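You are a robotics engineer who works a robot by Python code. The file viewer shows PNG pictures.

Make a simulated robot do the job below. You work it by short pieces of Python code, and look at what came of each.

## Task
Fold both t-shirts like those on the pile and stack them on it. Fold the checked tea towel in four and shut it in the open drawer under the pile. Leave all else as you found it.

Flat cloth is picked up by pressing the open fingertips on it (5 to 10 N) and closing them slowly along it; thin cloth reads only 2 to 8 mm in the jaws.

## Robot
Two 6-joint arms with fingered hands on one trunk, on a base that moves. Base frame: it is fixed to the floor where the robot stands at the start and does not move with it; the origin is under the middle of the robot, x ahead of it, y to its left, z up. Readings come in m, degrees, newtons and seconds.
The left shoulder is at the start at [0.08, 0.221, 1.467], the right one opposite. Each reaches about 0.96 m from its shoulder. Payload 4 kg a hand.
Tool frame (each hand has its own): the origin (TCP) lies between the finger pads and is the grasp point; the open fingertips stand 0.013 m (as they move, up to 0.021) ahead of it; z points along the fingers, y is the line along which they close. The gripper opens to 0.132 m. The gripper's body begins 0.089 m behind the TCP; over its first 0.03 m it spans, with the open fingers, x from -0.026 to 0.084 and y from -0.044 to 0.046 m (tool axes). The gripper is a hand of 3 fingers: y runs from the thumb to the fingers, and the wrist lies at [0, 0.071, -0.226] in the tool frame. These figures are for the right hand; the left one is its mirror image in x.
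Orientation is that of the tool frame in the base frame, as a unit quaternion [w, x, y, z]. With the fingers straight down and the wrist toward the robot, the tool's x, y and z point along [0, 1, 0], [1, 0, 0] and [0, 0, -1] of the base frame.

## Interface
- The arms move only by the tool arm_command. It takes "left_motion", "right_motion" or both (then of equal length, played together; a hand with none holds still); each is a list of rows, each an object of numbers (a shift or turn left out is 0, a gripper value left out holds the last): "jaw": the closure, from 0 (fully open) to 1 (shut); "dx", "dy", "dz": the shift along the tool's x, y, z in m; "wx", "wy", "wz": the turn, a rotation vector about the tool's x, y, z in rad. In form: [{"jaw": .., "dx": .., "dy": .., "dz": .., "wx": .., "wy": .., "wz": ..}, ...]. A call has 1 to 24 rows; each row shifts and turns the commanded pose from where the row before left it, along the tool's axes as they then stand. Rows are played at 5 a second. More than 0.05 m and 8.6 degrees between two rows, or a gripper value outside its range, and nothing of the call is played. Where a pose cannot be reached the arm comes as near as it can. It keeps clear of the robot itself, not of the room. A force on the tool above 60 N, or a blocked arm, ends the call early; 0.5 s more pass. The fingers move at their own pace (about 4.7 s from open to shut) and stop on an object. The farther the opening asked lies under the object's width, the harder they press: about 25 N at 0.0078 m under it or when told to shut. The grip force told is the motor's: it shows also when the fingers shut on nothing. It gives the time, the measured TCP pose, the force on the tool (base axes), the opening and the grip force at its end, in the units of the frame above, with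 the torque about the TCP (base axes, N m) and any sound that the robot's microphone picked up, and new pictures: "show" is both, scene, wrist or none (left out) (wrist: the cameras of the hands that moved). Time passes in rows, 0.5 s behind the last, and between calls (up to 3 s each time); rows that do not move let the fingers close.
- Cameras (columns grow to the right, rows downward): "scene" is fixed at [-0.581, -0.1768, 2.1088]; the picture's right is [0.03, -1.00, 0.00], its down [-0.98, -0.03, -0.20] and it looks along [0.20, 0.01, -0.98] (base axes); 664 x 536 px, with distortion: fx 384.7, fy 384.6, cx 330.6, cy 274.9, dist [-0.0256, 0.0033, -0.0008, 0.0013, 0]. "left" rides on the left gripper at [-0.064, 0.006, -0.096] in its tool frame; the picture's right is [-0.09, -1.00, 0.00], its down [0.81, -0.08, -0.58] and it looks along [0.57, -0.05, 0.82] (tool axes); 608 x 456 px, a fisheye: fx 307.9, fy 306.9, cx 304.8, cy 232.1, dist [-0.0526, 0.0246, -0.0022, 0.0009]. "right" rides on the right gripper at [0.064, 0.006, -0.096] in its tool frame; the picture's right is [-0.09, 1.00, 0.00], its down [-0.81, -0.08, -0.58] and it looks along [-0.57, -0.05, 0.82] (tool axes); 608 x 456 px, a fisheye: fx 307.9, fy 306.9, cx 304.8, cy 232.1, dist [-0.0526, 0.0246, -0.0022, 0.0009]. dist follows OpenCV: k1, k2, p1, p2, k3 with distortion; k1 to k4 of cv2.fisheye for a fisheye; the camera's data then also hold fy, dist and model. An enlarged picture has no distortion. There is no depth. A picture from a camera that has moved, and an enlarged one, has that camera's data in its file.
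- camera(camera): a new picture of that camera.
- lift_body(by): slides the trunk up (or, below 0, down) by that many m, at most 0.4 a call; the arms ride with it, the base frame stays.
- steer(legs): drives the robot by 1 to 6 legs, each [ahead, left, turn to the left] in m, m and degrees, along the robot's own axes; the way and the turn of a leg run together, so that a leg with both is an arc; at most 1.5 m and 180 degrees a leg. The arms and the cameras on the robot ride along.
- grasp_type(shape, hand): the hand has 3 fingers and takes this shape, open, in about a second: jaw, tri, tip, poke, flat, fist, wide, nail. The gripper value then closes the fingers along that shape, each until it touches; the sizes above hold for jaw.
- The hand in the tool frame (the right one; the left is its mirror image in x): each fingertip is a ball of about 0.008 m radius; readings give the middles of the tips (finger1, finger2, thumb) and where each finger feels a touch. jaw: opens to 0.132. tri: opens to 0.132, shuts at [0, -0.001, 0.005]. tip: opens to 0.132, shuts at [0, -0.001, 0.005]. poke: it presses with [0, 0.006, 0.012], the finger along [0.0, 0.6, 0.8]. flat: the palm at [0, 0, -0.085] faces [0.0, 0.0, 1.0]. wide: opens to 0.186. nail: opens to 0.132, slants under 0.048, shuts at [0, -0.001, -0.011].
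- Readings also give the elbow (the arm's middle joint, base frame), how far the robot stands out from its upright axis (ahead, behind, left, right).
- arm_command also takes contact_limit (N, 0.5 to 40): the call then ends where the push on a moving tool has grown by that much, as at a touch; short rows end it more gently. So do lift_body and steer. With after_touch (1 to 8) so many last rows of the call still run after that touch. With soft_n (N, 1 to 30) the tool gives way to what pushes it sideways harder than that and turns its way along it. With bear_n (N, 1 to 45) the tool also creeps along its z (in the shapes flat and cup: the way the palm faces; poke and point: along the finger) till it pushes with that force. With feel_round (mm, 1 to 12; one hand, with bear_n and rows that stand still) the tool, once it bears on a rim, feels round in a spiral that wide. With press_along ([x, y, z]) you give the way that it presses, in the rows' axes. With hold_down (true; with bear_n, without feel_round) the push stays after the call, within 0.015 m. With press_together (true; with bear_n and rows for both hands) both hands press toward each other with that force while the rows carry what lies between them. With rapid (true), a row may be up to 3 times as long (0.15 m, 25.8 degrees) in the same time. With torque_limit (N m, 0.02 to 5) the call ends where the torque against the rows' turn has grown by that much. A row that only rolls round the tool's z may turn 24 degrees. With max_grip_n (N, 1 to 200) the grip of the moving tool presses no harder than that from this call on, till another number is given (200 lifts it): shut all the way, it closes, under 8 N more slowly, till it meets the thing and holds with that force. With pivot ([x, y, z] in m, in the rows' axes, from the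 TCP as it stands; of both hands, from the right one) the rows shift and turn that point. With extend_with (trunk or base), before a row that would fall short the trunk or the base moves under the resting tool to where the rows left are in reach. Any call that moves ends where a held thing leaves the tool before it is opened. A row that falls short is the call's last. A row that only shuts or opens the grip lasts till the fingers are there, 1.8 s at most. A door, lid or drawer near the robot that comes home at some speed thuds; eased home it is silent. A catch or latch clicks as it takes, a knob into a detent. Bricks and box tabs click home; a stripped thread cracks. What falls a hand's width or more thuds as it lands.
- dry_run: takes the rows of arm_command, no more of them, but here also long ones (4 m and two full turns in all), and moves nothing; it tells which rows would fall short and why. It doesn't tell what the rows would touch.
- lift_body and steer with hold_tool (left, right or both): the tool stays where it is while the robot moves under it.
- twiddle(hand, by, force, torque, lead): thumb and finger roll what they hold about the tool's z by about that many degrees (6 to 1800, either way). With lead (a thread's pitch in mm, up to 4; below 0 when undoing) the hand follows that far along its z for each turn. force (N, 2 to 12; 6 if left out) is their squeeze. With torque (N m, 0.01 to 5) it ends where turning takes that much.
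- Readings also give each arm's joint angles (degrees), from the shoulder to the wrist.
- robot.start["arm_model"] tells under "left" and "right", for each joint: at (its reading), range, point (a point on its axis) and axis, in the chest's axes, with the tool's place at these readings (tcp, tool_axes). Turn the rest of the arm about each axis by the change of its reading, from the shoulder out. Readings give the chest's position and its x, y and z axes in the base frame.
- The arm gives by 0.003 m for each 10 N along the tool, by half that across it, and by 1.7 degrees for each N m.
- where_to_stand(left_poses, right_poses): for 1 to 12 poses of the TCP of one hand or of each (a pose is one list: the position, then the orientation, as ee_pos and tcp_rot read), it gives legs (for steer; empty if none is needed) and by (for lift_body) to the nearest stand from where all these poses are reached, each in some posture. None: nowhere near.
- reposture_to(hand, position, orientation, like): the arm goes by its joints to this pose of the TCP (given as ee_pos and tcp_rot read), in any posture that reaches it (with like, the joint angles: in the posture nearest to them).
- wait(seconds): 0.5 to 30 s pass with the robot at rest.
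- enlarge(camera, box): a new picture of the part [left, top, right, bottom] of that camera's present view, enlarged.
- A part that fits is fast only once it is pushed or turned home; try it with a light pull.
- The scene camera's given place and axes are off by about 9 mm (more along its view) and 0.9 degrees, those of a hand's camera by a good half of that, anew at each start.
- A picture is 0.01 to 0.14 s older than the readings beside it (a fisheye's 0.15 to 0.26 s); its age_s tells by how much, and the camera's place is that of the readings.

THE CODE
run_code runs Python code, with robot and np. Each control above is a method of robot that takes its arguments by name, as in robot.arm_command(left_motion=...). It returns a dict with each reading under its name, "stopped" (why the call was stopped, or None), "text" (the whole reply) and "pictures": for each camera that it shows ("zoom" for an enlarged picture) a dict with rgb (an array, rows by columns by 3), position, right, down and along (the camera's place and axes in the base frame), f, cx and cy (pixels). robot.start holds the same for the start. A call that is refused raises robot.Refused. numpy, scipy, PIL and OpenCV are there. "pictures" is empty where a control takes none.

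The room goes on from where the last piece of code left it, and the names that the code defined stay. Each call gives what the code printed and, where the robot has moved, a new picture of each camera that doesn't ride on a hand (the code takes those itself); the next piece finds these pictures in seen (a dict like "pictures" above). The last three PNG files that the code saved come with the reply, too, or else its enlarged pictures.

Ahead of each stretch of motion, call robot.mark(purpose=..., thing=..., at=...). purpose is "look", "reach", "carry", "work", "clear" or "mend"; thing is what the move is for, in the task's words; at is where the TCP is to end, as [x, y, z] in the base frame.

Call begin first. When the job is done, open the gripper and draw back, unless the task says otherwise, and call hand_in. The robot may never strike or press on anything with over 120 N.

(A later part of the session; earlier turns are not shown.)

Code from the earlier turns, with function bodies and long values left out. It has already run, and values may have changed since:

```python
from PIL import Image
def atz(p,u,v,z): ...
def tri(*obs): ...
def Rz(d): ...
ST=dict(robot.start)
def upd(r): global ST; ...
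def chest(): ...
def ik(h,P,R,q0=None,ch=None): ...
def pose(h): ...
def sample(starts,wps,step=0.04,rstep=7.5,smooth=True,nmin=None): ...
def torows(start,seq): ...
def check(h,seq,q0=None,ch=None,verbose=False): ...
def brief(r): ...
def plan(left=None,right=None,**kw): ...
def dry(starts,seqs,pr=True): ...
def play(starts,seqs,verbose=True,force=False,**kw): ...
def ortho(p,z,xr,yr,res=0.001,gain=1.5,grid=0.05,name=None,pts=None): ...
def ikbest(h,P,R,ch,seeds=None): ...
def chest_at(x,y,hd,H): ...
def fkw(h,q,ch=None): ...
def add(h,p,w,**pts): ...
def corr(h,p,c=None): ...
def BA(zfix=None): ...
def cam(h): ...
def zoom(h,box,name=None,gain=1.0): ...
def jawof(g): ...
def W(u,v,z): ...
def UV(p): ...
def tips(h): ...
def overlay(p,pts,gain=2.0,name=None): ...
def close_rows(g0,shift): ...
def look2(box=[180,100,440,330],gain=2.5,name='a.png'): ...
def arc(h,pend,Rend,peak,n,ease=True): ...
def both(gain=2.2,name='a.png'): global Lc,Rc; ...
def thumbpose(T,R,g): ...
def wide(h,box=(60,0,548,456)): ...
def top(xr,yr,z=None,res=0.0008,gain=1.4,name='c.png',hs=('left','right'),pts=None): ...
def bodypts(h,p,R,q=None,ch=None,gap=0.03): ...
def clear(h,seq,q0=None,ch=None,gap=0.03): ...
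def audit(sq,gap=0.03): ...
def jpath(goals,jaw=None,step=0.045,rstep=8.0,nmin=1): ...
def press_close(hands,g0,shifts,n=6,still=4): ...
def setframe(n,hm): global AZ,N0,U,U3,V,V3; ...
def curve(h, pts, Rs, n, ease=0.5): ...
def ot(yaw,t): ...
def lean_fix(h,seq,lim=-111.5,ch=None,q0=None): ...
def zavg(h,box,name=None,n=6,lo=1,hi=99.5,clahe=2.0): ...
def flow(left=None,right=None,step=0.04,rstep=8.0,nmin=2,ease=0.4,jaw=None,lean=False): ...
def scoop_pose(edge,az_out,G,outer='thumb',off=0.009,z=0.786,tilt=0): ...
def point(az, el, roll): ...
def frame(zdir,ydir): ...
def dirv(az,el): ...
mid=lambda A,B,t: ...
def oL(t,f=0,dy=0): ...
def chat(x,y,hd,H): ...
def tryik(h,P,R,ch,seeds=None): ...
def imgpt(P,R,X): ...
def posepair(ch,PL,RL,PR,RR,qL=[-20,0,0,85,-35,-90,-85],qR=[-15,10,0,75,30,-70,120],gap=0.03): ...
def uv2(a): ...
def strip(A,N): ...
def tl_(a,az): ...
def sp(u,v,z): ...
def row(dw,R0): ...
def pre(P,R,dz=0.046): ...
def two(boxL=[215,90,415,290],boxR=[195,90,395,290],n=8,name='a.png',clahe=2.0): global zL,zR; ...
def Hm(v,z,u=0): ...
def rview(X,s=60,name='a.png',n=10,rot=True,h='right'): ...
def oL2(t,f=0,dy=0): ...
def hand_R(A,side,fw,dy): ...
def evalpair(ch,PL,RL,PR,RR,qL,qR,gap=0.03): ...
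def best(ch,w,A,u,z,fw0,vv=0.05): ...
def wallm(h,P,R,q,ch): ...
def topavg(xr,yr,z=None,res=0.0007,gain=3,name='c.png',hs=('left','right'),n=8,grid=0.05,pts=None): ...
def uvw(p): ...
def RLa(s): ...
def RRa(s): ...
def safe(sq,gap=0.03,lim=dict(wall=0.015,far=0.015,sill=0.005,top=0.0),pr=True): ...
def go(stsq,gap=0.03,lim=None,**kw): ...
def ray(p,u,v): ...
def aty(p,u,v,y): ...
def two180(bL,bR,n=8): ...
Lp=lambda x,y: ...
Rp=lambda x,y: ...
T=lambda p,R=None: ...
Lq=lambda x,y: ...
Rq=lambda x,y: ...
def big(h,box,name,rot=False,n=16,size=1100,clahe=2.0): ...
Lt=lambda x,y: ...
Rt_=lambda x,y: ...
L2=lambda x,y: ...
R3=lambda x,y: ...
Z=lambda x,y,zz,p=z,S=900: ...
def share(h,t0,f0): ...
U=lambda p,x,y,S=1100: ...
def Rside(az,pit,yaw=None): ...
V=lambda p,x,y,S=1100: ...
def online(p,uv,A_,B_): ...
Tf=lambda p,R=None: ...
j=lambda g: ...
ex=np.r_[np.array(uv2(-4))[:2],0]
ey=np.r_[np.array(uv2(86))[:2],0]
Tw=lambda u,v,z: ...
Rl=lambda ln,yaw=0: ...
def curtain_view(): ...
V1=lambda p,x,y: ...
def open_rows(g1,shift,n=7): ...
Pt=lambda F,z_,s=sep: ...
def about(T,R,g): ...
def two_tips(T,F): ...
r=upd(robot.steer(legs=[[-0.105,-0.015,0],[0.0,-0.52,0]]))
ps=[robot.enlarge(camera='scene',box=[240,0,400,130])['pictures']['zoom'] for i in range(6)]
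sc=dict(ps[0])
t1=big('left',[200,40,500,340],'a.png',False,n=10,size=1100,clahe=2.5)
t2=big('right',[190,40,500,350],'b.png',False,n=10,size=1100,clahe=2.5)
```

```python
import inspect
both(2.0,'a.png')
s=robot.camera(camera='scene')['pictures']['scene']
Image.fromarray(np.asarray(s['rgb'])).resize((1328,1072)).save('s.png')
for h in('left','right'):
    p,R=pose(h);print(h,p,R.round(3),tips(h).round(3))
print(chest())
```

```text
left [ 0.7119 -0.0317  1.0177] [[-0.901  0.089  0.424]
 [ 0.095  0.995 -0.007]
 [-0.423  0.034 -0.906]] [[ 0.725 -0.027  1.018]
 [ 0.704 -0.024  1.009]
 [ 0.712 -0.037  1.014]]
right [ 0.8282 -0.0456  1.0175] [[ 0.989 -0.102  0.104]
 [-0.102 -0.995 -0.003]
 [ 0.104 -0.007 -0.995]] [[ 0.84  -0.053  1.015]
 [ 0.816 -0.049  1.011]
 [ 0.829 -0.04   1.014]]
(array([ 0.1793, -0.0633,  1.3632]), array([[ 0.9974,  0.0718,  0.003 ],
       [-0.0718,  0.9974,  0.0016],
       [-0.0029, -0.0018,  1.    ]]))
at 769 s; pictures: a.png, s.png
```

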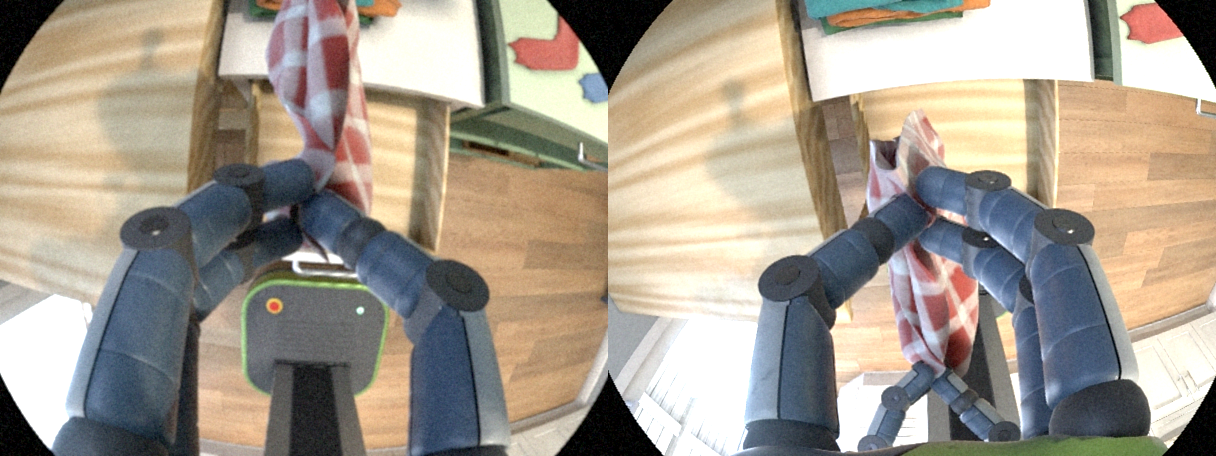

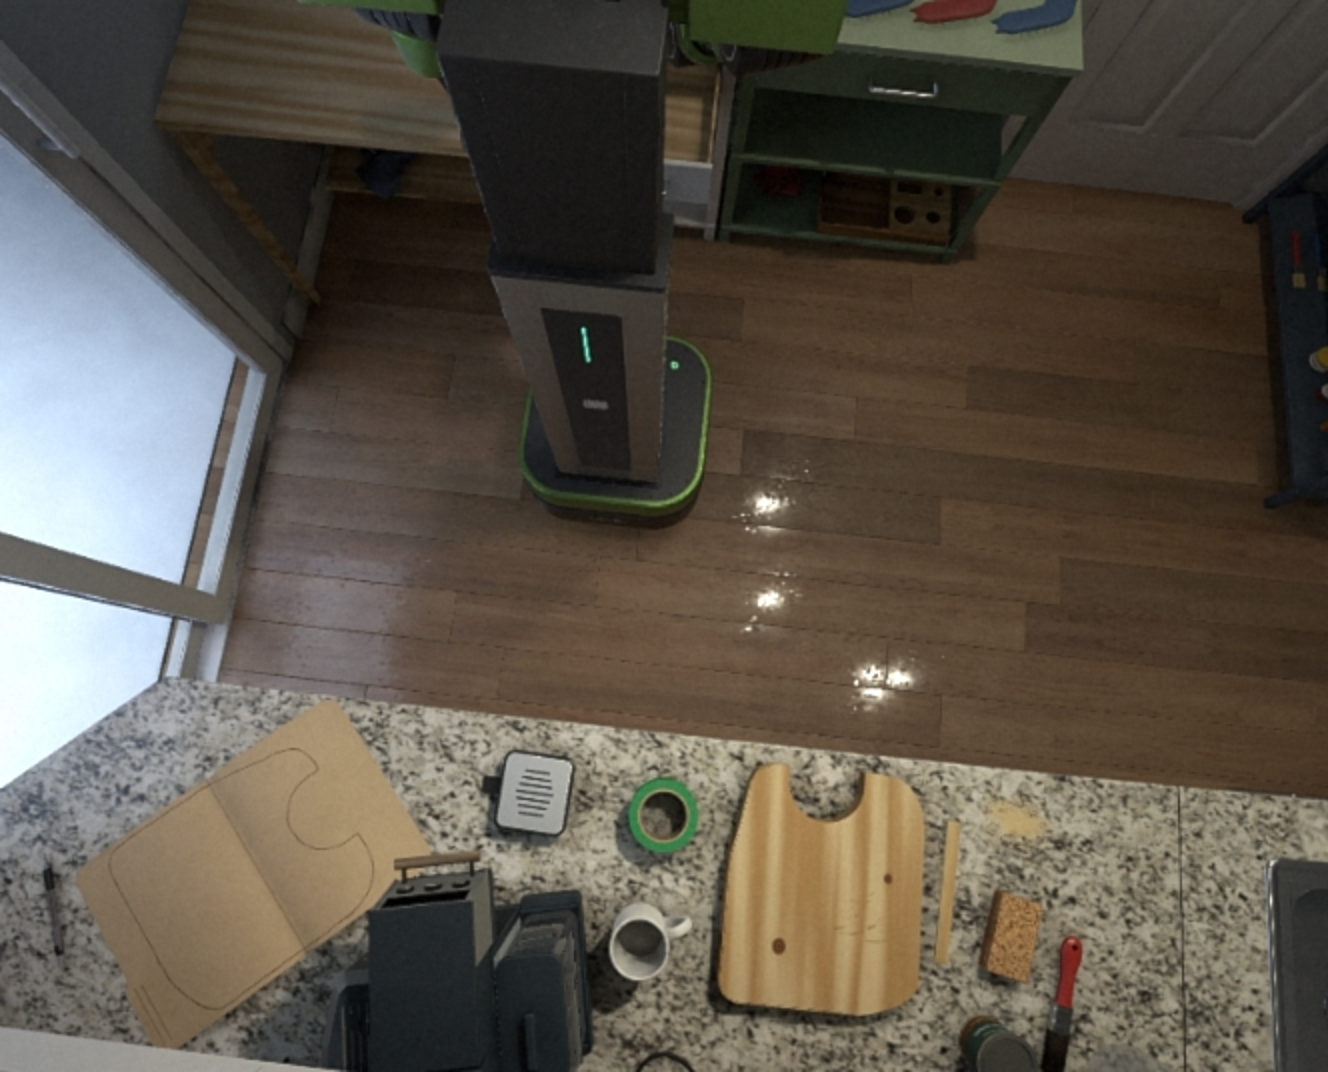

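```python
print(ex,ey)
E1=np.array([np.cos(np.radians(-4)),np.sin(np.radians(-4)),0]);E2=np.array([-E1[1],E1[0],0])
D=lambda u,v,z:u*E1+v*E2+np.array([0,0,z])
UV=lambda p:np.array([np.dot(p,E1),np.dot(p,E2),p[2]]).round(4)
BOX=dict(wallR=([0.605,-0.225,0.57],[0.88,-0.209,0.667]),wallL=([0.605,0.101,0.57],[0.88,0.117,0.667]),front=([0.598,-0.232,0.57],[0.624,0.124,0.678]),
 floor=([0.6,-0.22,0.5],[0.9,0.11,0.59]),chest=([0.876,-0.27,0.672],[1.3,0.155,0.70]),table=([0.51,0.16,0.70],[1.4,1.2,0.762]),cart=([0.80,-1.0,0.0],[1.4,-0.276,0.745]),pile=([0.955,-0.08,0.7],[1.15,0.14,0.81]))
def bd(x,b):
    lo,hi=map(np.array,b);return np.linalg.norm(np.maximum(0,np.maximum(lo-x,x-hi)))
def fpts(h,P,R,gap):
    k=0.05+gap*0.2;g=0.008+gap/2;L=[]
    for t in(0,0.33,0.66):
        L+=[((x,g+(k-g)*t,0.005-0.05*t),0.008+0.004*t) for x in(-0.013,0.013)]+[((0,-(g+(k-g)*t),0.005-0.05*t),0.008+0.004*t)]
    return [(P+R@np.array(a),r) for a,r in L]
def dclear(h,seq,ch=None,q0=None,gap=0.03,boxes=None):
    boxes=boxes or BOX
    q=np.array(ST[h+'_joint angles'] if q0 is None else q0,float);m={k:9 for k in boxes};ee=0
    for P,A,_ in seq:
        q,e=ik(h,P,A,q,ch);ee=max(ee,e)
        for x,r in bodypts(h,P,A,q,ch,gap)+fpts(h,P,A,gap):
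            for k in boxes: m[k]=min(m[k],bd(UV(x),boxes[k])-r)
    return {k:round(float(v),3) for k,v in m.items() if v<0.06},round(ee,4),q.round()
pL,RL0=pose('left');pR,RR0=pose('right');print(UV(pL),UV(pR))
c,C=chest()
RL1=Rz(2)@RL0;RR1=Rz(2)@RR0
for H in(1.363,1.30,1.263):
    ch=(np.array([c[0],c[1],H]),C);qL=ST['left_joint angles'];qR=ST['right_joint angles'];print('H',H)
    for v,z in[(0.02,0.918),(0.065,0.83),(0.0,0.77),(-0.08,0.70),(-0.15,0.645),(-0.16,0.64)]:
        PL=D(0.693,v,z);PR=D(0.810,v,z)
        qL,el,qR,er,d=evalpair(ch,PL,RL1,PR,RR1,qL,qR)
        print(v,z,qL.round(),round(el,4),qR.round(),round(er,4),round(d,3),dclear('left',[[PL,RL1,0]],ch,qL)[0],dclear('right',[[PR,RR1,0]],ch,qR)[0])
```

```text
[ 0.9976 -0.0698  0.    ] [0.0698 0.9976 0.    ]
[0.7124 0.018  1.0177] [0.8294 0.0123 1.0175]
H 1.363
0.02 0.918 [-15.  -1.   0. 121.  31. -87. 103.] 0.0 [-23.  33.   0.  76.  35. -86. 115.] 0.0 0.029 {} {}
0.065 0.83 [ -7.  -6.   0. 111.  35. -78.  89.] 0.0 [-27.  35.   0.  58.  35. -71. 109.] 0.0 0.029 {} {}
0.0 0.77 [-18.  -4.   0.  99.  32. -64.  93.] 0.0 [-21.  31.   0.  54.  39. -68.  99.] 0.0 0.029 {} {}
-0.08 0.7 [-29.   2.   0.  81.  30. -47.  97.] 0.0 [-13.  31.   0.  42.  43. -64.  84.] 0.0 0.029 {'front': 0.05} {'chest': 0.044}
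-0.15 0.645 [-37.  12.   0.  58.  32. -33.  97.] 0.0 [ -6.  41.   0.  12.  51. -55.  62.] 0.0023 0.029 {'wallR': 0.003, 'front': 0.025, 'floor': 0.038} {'wallR': 0.004, 'floor': 0.04, 'chest': 0.042, 'cart': 0.058}
-0.16 0.64 [-38.  14.   0.  55.  32. -31.  97.] 0.0 [ -5.  41.   0.  12.  51. -55.  61.] 0.0045 0.029 {'wallR': -0.007, 'front': 0.024, 'floor': 0.033} {'wallR': -0.007, 'floor': 0.035, 'chest': 0.037, 'cart': 0.048}
H 1.3
0.02 0.918 [-15.   4.   0. 127.  31. -96. 109.] 0.0 [-23.  36.   0.  82.  35. -94. 120.] 0.0 0.029 {} {}
0.065 0.83 [ -7.  -4.   0. 119.  34. -87.  96.] 0.0 [-27.  35.   0.  68.  34. -79. 115.] 0.0 0.029 {} {}
0.0 0.77 [-18.  -4.   0. 109.  30. -73.  98.] 0.0 [-21.  30.   0.  67.  36. -78. 106.] 0.0 0.029 {} {}
-0.08 0.7 [-29.   0.   0.  93.  26. -57. 103.] 0.0 [-13.  26.   0.  60.  40. -75.  94.] 0.0 0.029 {'front': 0.05} {'chest': 0.044}
-0.15 0.645 [-37.   8.   0.  75.  24. -44. 107.] 0.0 [ -6.  27.   0.  50.  42. -72.  81.] 0.0 0.029 {'wallR': 0.003, 'front': 0.025, 'floor': 0.038} {'wallR': 0.004, 'floor': 0.04, 'chest': 0.042, 'cart': 0.058}
-0.16 0.64 [-38.   9.   0.  72.  24. -42. 108.] 0.0 [ -4.  27.   0.  49.  42. -72.  80.] 0.0 0.029 {'wallR': -0.007, 'front': 0.024, 'floor': 0.033} {'wallR': -0.007, 'floor': 0.035, 'chest': 0.037, 'cart': 0.048}
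H 1.263
0.02 0.918 [ -15.    8.    0.  130.   31. -102.  113.] 0.0 [-23.  38.   0.  84.  35. -98. 123.] 0.0 0.029 {} {}
0.065 0.83 [ -7.  -1.   0. 124.  34. -92.  99.] 0.0 [-27.  36.   0.  72.  33. -84. 118.] 0.0 0.029 {} {}
0.0 0.77 [-18.  -3.   0. 114.  29. -78. 102.] 0.0 [-21.  30.   0.  72.  36. -82. 110.] 0.0 0.029 {} {}
-0.08 0.7 [-29.   0.   0.  99.  25. -62. 106.] 0.0 [-13.  26.   0.  68.  39. -80.  98.] 0.0 0.029 {'front': 0.05} {'chest': 0.044}
-0.15 0.645 [-37.   7.   0.  82.  22. -50. 110.] 0.0 [ -6.  25.   0.  60.  41. -78.  87.] 0.0 0.029 {'wallR': 0.003, 'front': 0.025, 'floor': 0.038} {'wallR': 0.004, 'floor': 0.04, 'chest': 0.042, 'cart': 0.058}
-0.16 0.64 [-38.   8.   0.  80.  21. -48. 111.] 0.0 [ -4.  25.   0.  59.  41. -78.  85.] 0.0 0.029 {'wallR': -0.007, 'front': 0.024, 'floor': 0.033} {'wallR': -0.007, 'floor': 0.035, 'chest': 0.037, 'cart': 0.048}
at 769 s; pictures: none, as the robot has not moved
```

```python
robot.mark(purpose='carry',thing='folded tea towel',at=D(0.693,-0.14,0.645).round(3).tolist())
r=upd(robot.lift_body(by=-0.08));brief(r);print(chest()[0])
f=flow(left=[(D(0.697,0.028,0.895),Rz(1)@RL0),(D(0.693,0.058,0.84),RL1)],right=[(D(0.814,0.026,0.895),Rz(1)@RR0),(D(0.810,0.058,0.84),RR1)],step=0.016,ease=0.6)
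print(dclear('left',f[1]['left']),dclear('right',f[1]['right']))
r=go(f,lim={})
both(2.0,'a.png')
```

```text
t=770.9 stopped=None
 left p=[0.7118, -0.0334, 0.938] F=[-0.3, 0.1, -0.6] gap=0.0 gf=24.7 q=[-13.5, 10.4, 0.0, 126.8, 33.0, -102.5, 110.4]
 right p=[0.8276, -0.0473, 0.9384] F=[-1.2, -0.5, 0.5] gap=0.0 gf=24.5 q=[-21.6, 39.8, 0.0, 81.4, 34.6, -96.2, 122.7]
[ 0.1787 -0.0655  1.283 ]
({}, 0.0, array([ -8.,  -2.,   0., 122.,  34., -90.,  99.])) ({}, 0.0, array([-26.,  36.,   0.,  71.,  33., -83., 117.]))
left 9 {'wall': 0.706, 'far': 0.454, 'sill': 0.404, 'top': 0.185, 'ik': 0.0} [ -8.  -2.   0. 122.  34. -90.  99.]
right 9 {'wall': 0.819, 'far': 0.302, 'sill': 0.252, 'top': 9.0, 'ik': 0.0} [-26.  36.   0.  71.  33. -83. 117.]
between 0.029
t=773.6 stopped=None
 left p=[0.6957, 0.0102, 0.84] F=[-0.1, 0.0, -0.6] gap=0.0 gf=25.0 q=[-7.8, -2.0, 0.0, 122.6, 34.2, -90.5, 98.9]
 right p=[0.8121, 0.0014, 0.8392] F=[-2.3, -0.6, 0.6] gap=0.0 gf=25.2 q=[-26.4, 35.4, 0.0, 71.8, 33.4, -83.4, 117.1]
at 774 s; pictures: scene, a.png
```

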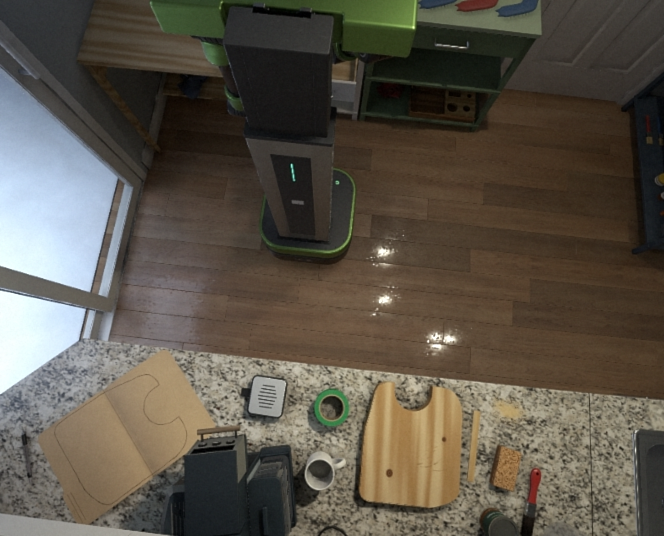

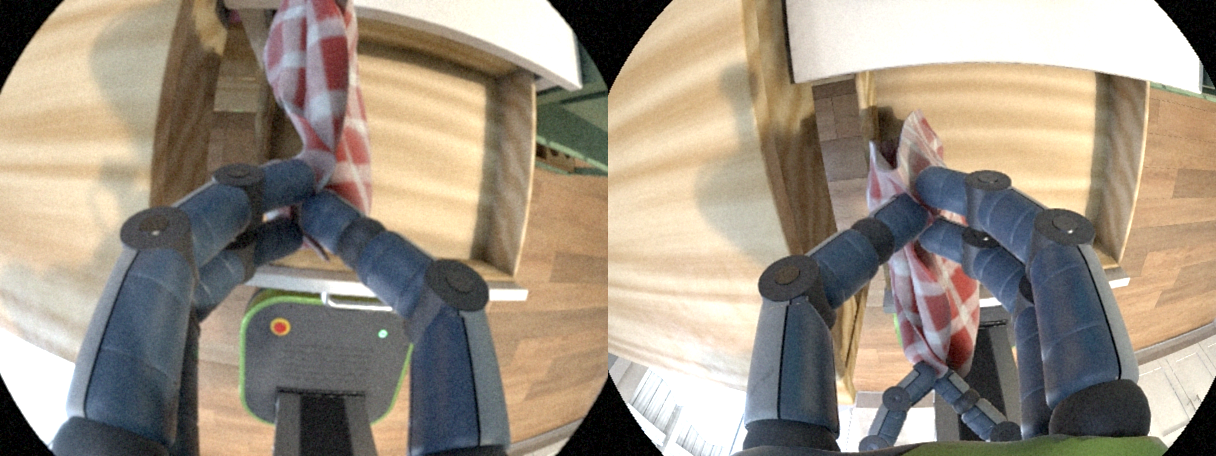

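```python
zl=big('left',[230,0,560,330],'l.png',n=12)
zr=big('right',[220,40,550,370],'r.png',n=12)
zr2=big('right',[240,90,360,210],'r2.png',n=16)
```

```text
at 774 s; pictures: l.png, r.png, r2.png
```

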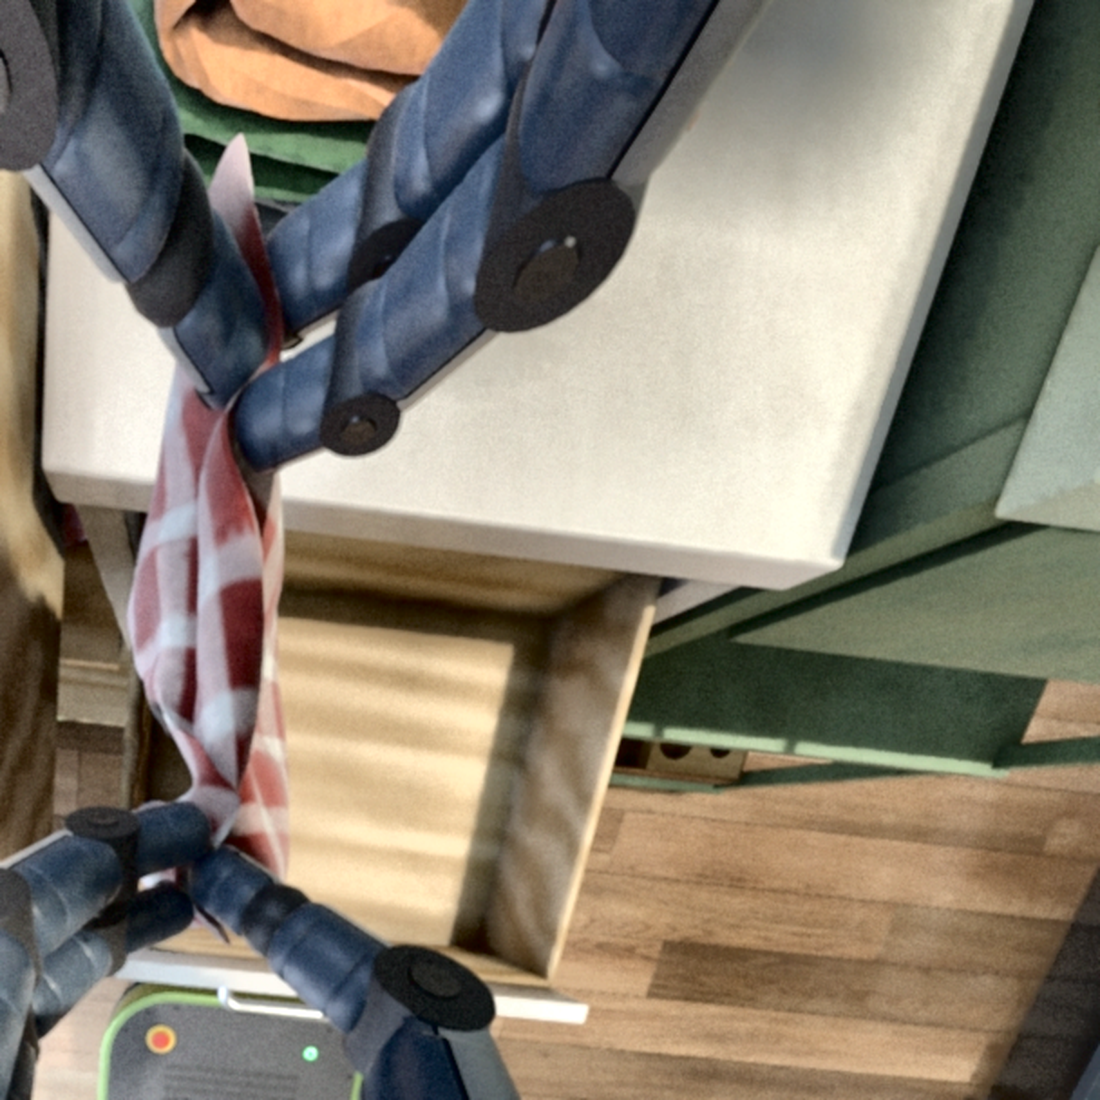

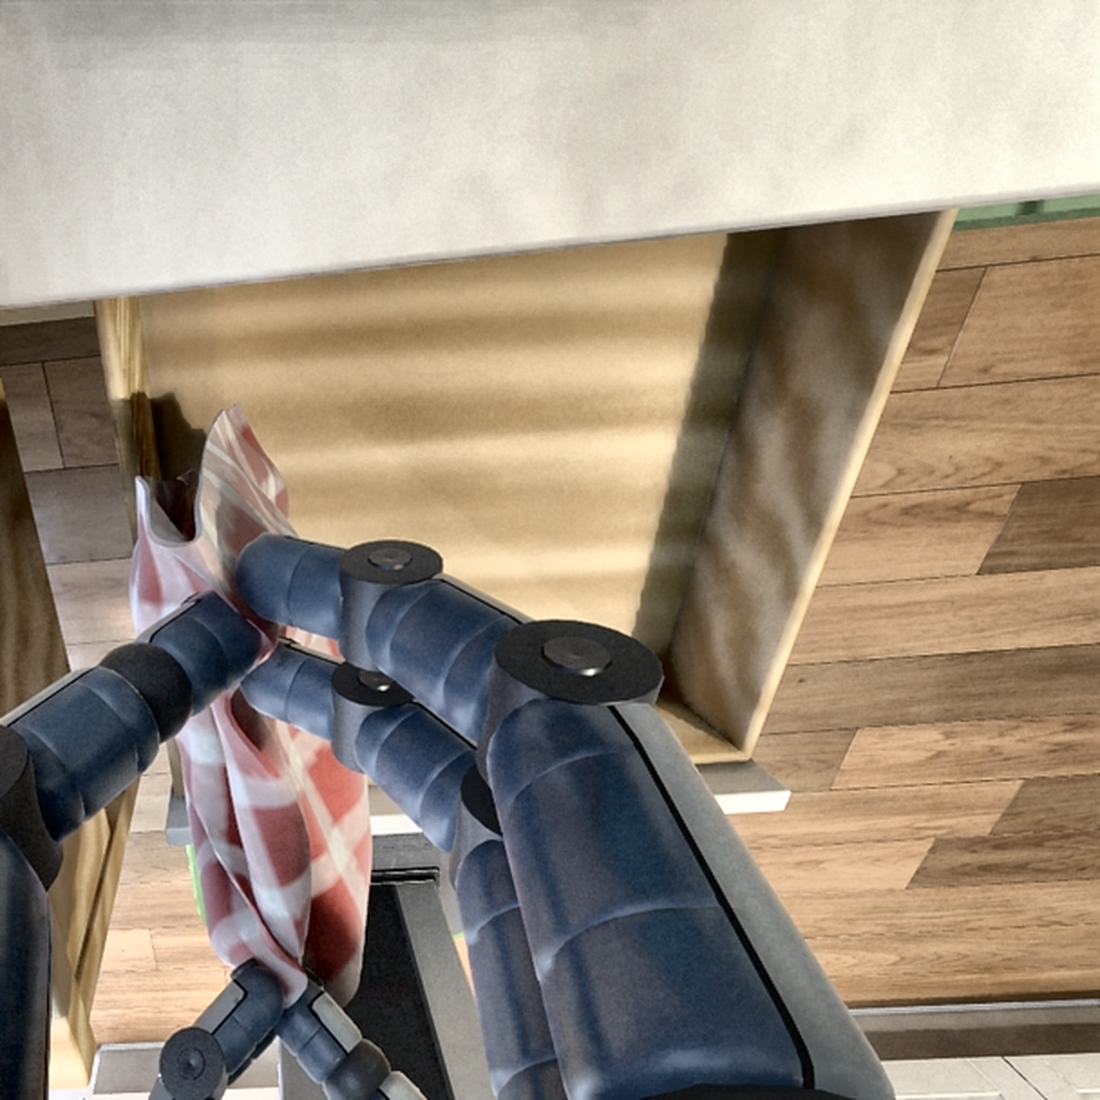

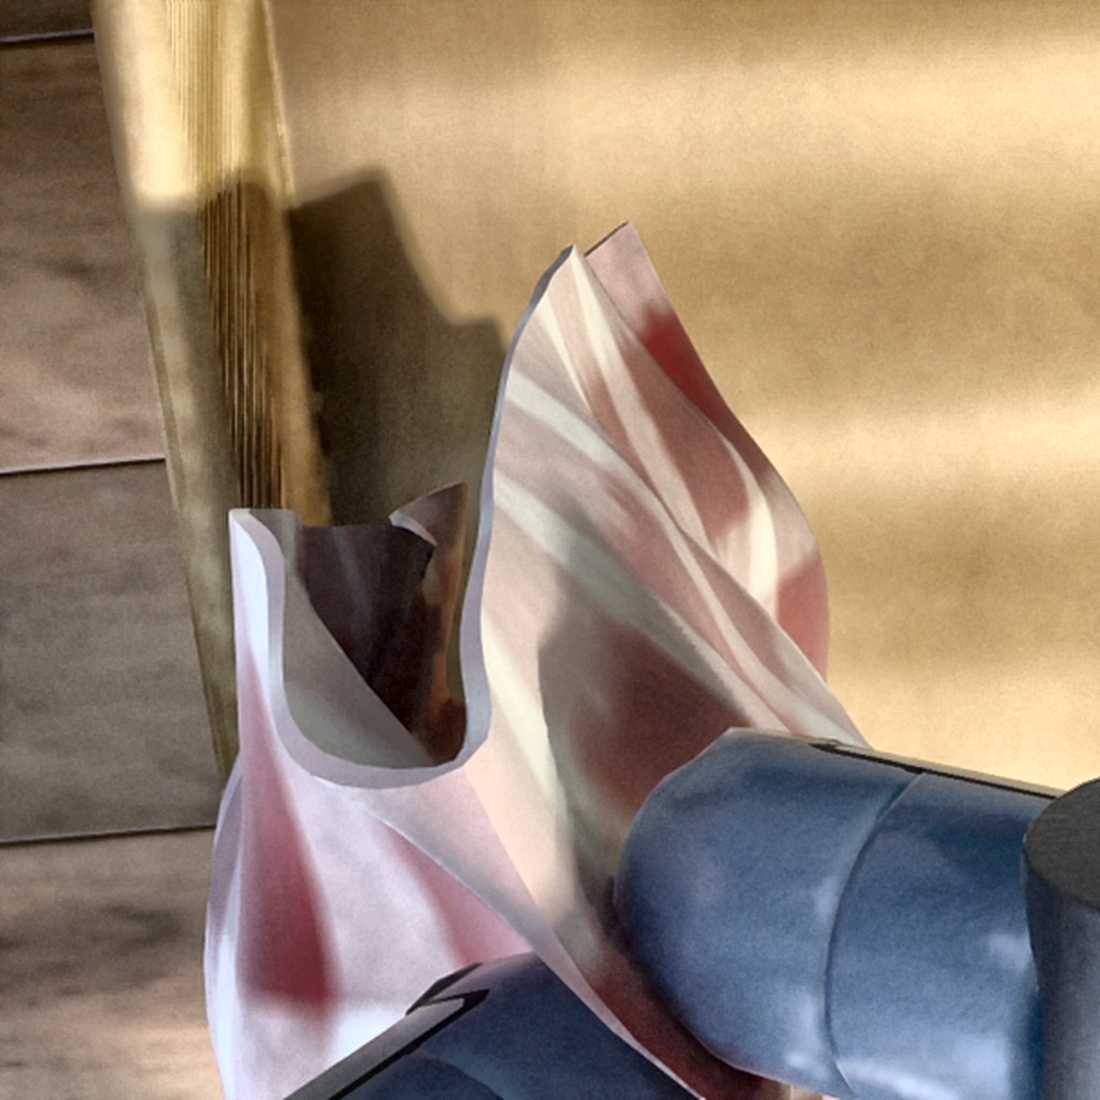

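```python
print(np.asarray(zl['rgb']).shape)
def T(*o):
    r_=tri(*o) if len(inspect.signature(tri).parameters)!=1 or list(inspect.signature(tri).parameters.values())[0].kind==2 else tri(list(o))
    return r_
for nm,a,b in[('rim corner',(549,973),(746,750)),('floor corner',(485,950),(668,690)),('panel corner',(588,1006),(790,792))]:
    r_=T(V(zl,*a),V(zr,*b));print(nm,r_, UV(r_[0] if isinstance(r_,tuple) else r_))
```

```text
(608, 608, 3)
rim corner (array([ 0.609 , -0.2595,  0.6512]), [0.0011, 0.0011]) [ 0.6256 -0.2164  0.6512]
floor corner (array([ 0.6053, -0.2595,  0.5794]), [0.0001, 0.0001]) [ 0.622  -0.2167  0.5794]
panel corner (array([ 0.5918, -0.2743,  0.6703]), [0.0006, 0.0006]) [ 0.6095 -0.2323  0.6703]
at 774 s; pictures: none, as the robot has not moved
```

```python
for nm,pt,z in[('Lwall floor',(270,10),0.58),('Lwall floor',(330,520),0.58),('Lwall top in',(165,10),0.652),('Lwall top out',(95,10),0.652),('end -y',(630,222),0.61),('end +y',(465,485),0.61),('end +y2',(300,525),0.61),('end -y flare',(828,600),0.61),('shadow corner',(383,168),0.58)]:
    print(nm,UV(atz(*V(zr2,*pt),z)))
for nm,pt,z in[('back floor',(548,615),0.58),('back floor',(290,592),0.58),('flare',(288,860),0.61),('flare',(288,760),0.61),('rim',(656,605),0.652),('top corner',(842,566),0.70),('top edge',(290,500),0.70)]:
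    print(nm,UV(atz(*V(zl,*pt),z)))
for nm,pt,z in[('top edge',(0,306),0.70),('top edge',(1100,188),0.70),('rim in',(945,212),0.652),('rim out',(958,212),0.652),('floor edge',(778,235),0.58)]:
    print(nm,UV(atz(*V(zr,*pt),z)))
```

```text
Lwall floor [0.855  0.1013 0.58  ]
Lwall floor [0.7889 0.1027 0.58  ]
Lwall top in [0.858 0.103 0.652]
Lwall top out [0.8587 0.1104 0.652 ]
end -y [0.8283 0.0558 0.61  ]
end +y [0.7981 0.0802 0.61  ]
end +y2 [0.7948 0.1028 0.61  ]
end -y flare [0.7788 0.033  0.61  ]
shadow corner [0.8347 0.0889 0.58  ]
back floor [ 0.899  -0.2028  0.58  ]
back floor [0.8938 0.0038 0.58  ]
flare [ 0.6872 -0.0176  0.61  ]
flare [ 0.7637 -0.0066  0.61  ]
rim [ 0.8748 -0.2189  0.652 ]
top corner [ 0.8763 -0.2666  0.7   ]
top edge [0.8753 0.0284 0.7   ]
top edge [0.8755 0.133  0.7   ]
top edge [ 0.876  -0.2159  0.7   ]
rim in [ 0.8757 -0.2149  0.652 ]
rim out [ 0.8753 -0.2197  0.652 ]
floor edge [ 0.8761 -0.2059  0.58  ]
at 774 s; pictures: none, as the robot has not moved
```

```python
zl2=big('left',[260,110,410,260],'l.png',n=16,clahe=1.5)
zr3=big('right',[260,190,420,350],'r.png',n=16,clahe=1.5)
print(UV(np.array(zl2['position'])),UV(np.array(zr3['position'])))
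for nm,pt,z in[('wall shadow',(725,235),0.58),('wall shadow',(640,600),0.58)]: print(nm,UV(atz(*V(zr,*pt),z)))
for nm,pt,z in[('top shadow',(290,617),0.58),('top shadow',(513,645),0.58)]: print(nm,UV(atz(*V(zl,*pt),z)))
for nm,pt,z in[('step',(490,320),0.58),('step',(450,320),0.58),('rim shadow',(150,195),0.652)]: print(nm,UV(atz(*V(zr2,*pt),z)))
```

```text
[0.7079 0.0612 0.9506] [0.8652 0.053  0.9476]
wall shadow [ 0.8783 -0.181   0.58  ]
wall shadow [ 0.6903 -0.1832  0.58  ]
top shadow [0.8763 0.0013 0.58  ]
top shadow [ 0.8748 -0.1802  0.58  ]
step [0.8141 0.0766 0.58  ]
step [0.8146 0.0821 0.58  ]
rim shadow [0.8402 0.1078 0.652 ]
at 774 s; pictures: l.png, r.png
```

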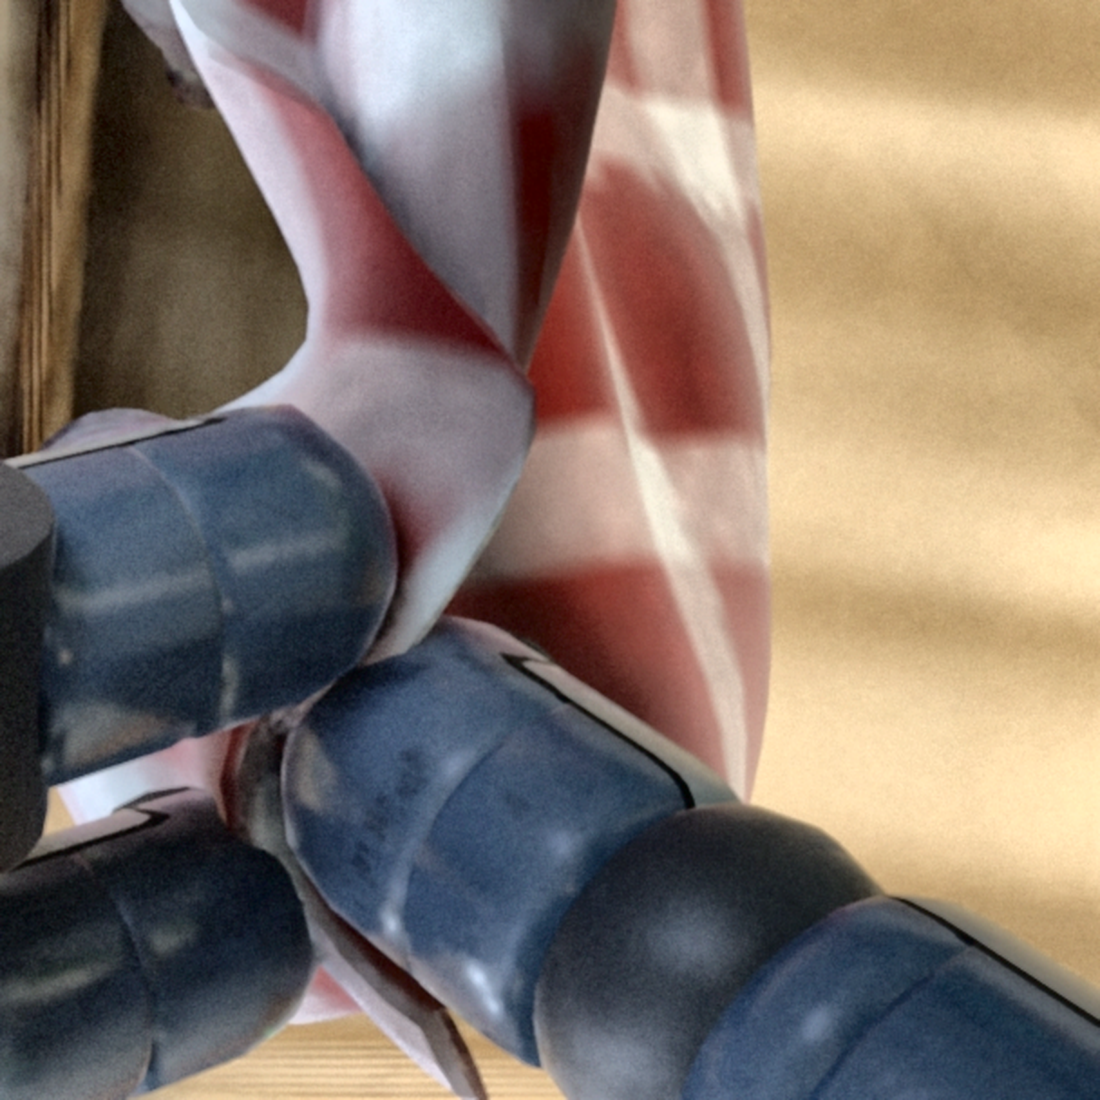

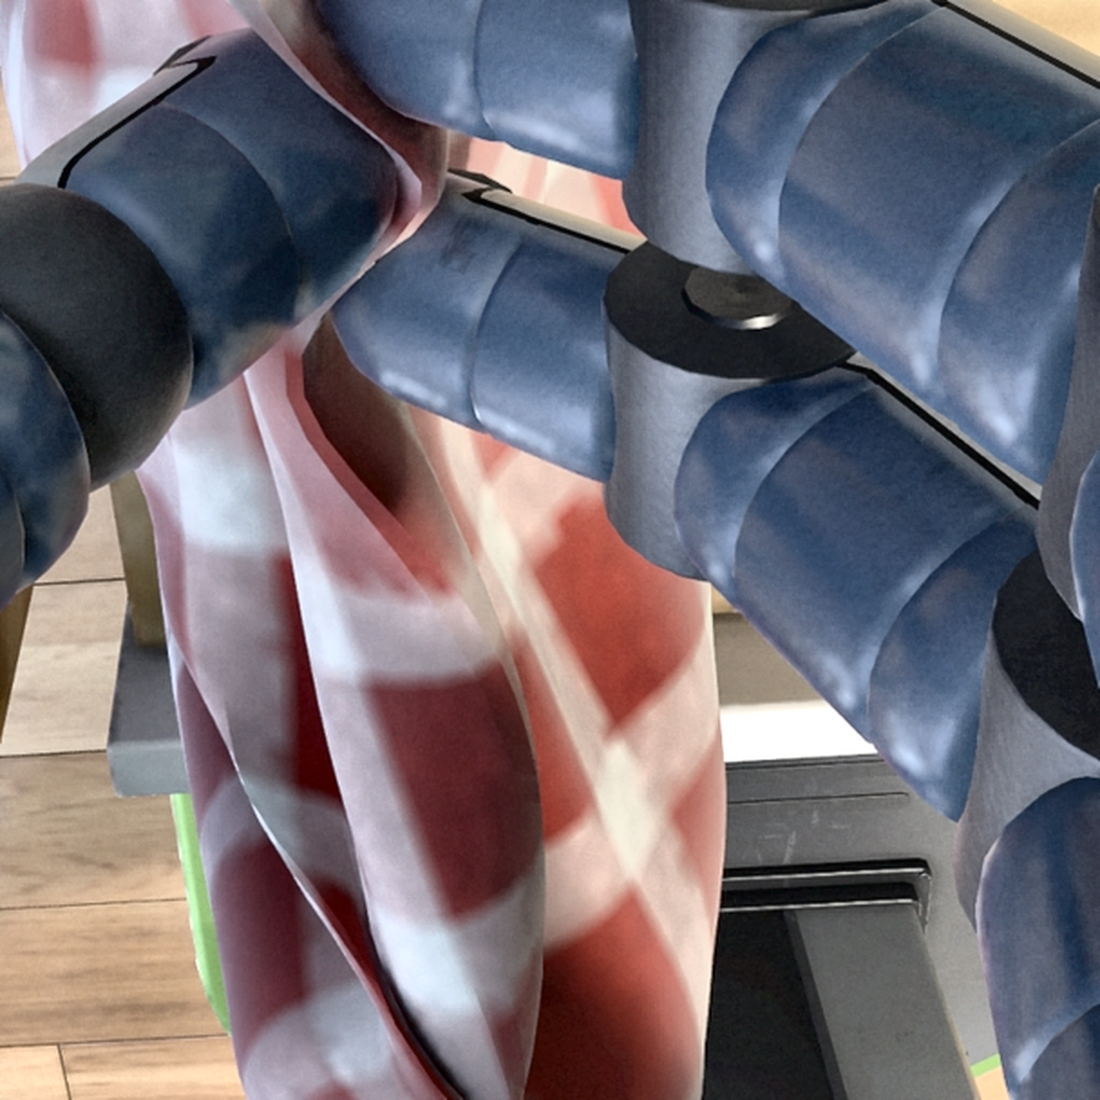

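```python
print(UV(tri(V(zl2,655,500),V(zr3,630,810))[0]))
BOX.update(wallR=([0.605,-0.222,0.57],[0.88,-0.210,0.655]),wallL=([0.605,0.101,0.57],[0.88,0.112,0.655]),front=([0.600,-0.234,0.57],[0.626,0.126,0.674]),floor=([0.6,-0.22,0.5],[0.9,0.11,0.58]))
for v,z in[(-0.15,0.635),(-0.16,0.64),(-0.16,0.635),(-0.14,0.62)]:
    print(v,z,dclear('left',[[D(0.693,v,z),RL1,0]]),dclear('right',[[D(0.810,v,z),RR1,0]]))
W=[(0.094,0.826),(0.080,0.804),(0.035,0.783),(-0.035,0.735)]
f=flow(left=[(D(0.695,v,z),RL1) for v,z in W],right=[(D(0.812,v,z),RR1) for v,z in W],step=0.012,ease=0.3)
print(dclear('left',f[1]['left']),dclear('right',f[1]['right']))
robot.mark(purpose='carry',thing='folded tea towel',at=D(0.695,-0.155,0.64).round(3).tolist())
r=go(f,lim={})
both(2.0,'a.png')
```

```text
[0.7121 0.034  0.7961]
-0.15 0.635 ({'wallR': 0.004, 'front': 0.022, 'floor': 0.038}, 0.0, array([-37.,   7.,   0.,  76.,  24., -45., 107.])) ({'wallR': 0.006, 'floor': 0.04, 'chest': 0.032, 'cart': 0.058}, 0.0, array([ -6.,  27.,   0.,  52.,  42., -73.,  82.]))
-0.16 0.64 ({'wallR': -0.001, 'front': 0.023, 'floor': 0.043}, 0.0, array([-38.,   8.,   0.,  76.,  23., -45., 109.])) ({'wallR': 0.002, 'floor': 0.045, 'chest': 0.037, 'cart': 0.048}, 0.0, array([ -5.,  26.,   0.,  53.,  42., -75.,  82.]))
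-0.16 0.635 ({'wallR': -0.005, 'front': 0.022, 'floor': 0.038}, 0.0, array([-38.,   8.,   0.,  75.,  23., -44., 109.])) ({'wallR': -0.003, 'floor': 0.04, 'chest': 0.032, 'cart': 0.048}, 0.0, array([ -5.,  27.,   0.,  52.,  42., -74.,  82.]))
-0.14 0.62 ({'wallR': 0.001, 'front': 0.016, 'floor': 0.023}, 0.0, array([-36.,   7.,   0.,  74.,  26., -43., 105.])) ({'wallR': 0.004, 'floor': 0.026, 'chest': 0.017}, 0.0, array([ -7.,  28.,   0.,  47.,  43., -70.,  81.]))
({'table': 0.057}, 0.0, array([-22.,  -2.,   0., 104.,  28., -68., 101.])) ({'chest': 0.051, 'table': 0.059}, 0.0, array([-18.,  28.,   0.,  66.,  38., -78., 102.]))
left 21 {'wall': 0.703, 'far': 0.468, 'sill': 0.48, 'top': 0.058, 'ik': 0.0} [-22.  -2.   0. 104.  28. -68. 101.]
right 21 {'wall': 0.784, 'far': 0.316, 'sill': 0.308, 'top': 0.071, 'ik': 0.0} [-18.  28.   0.  66.  38. -78. 102.]
between 0.029
t=778.9 stopped=None
 left p=[0.6913, -0.0838, 0.7347] F=[0.1, 0.3, -0.4] gap=0.0 gf=24.9 q=[-22.6, -2.4, 0.0, 104.6, 28.1, -67.4, 101.3]
 right p=[0.808, -0.0918, 0.7349] F=[-2.6, -0.4, 0.6] gap=0.0 gf=24.3 q=[-17.6, 28.1, 0.0, 66.6, 37.5, -78.1, 102.7]
at 779 s; pictures: scene, a.png
```

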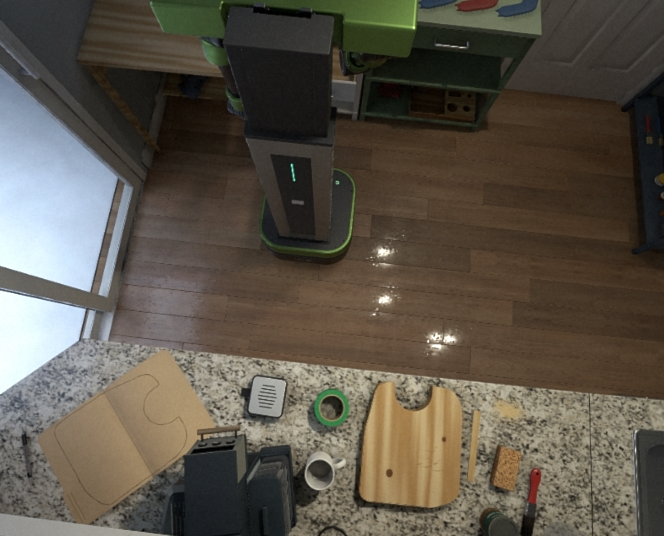

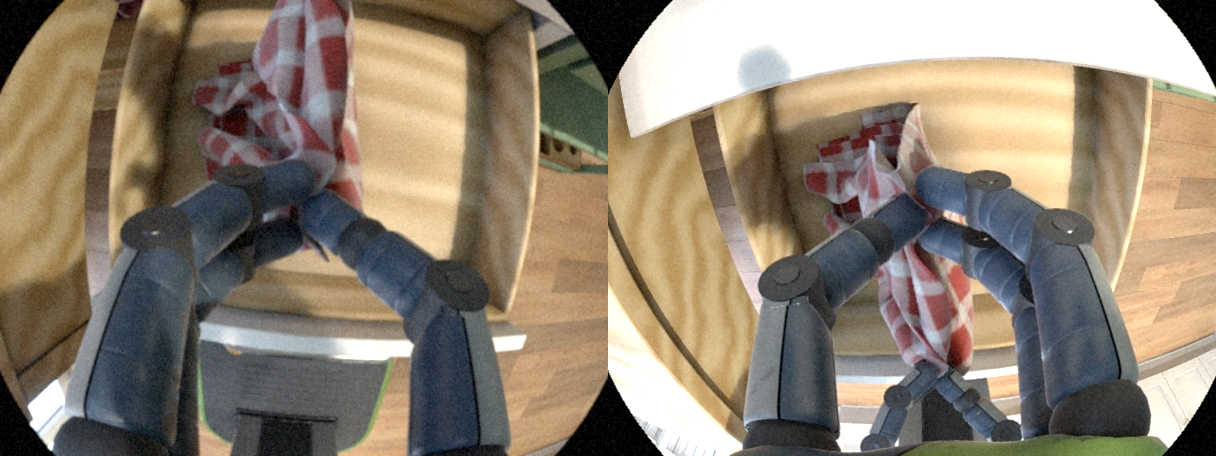

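```python
zl=big('left',[170,20,400,250],'l.png',n=16,clahe=1.5)
zr=big('right',[170,80,380,290],'r.png',n=16,clahe=1.5)
topavg((0.58,0.92),(-0.30,0.10),z=0.587,res=0.0006,gain=2.0,name='c.png')
```

```text
at 779 s; pictures: l.png, r.png, c.png
```

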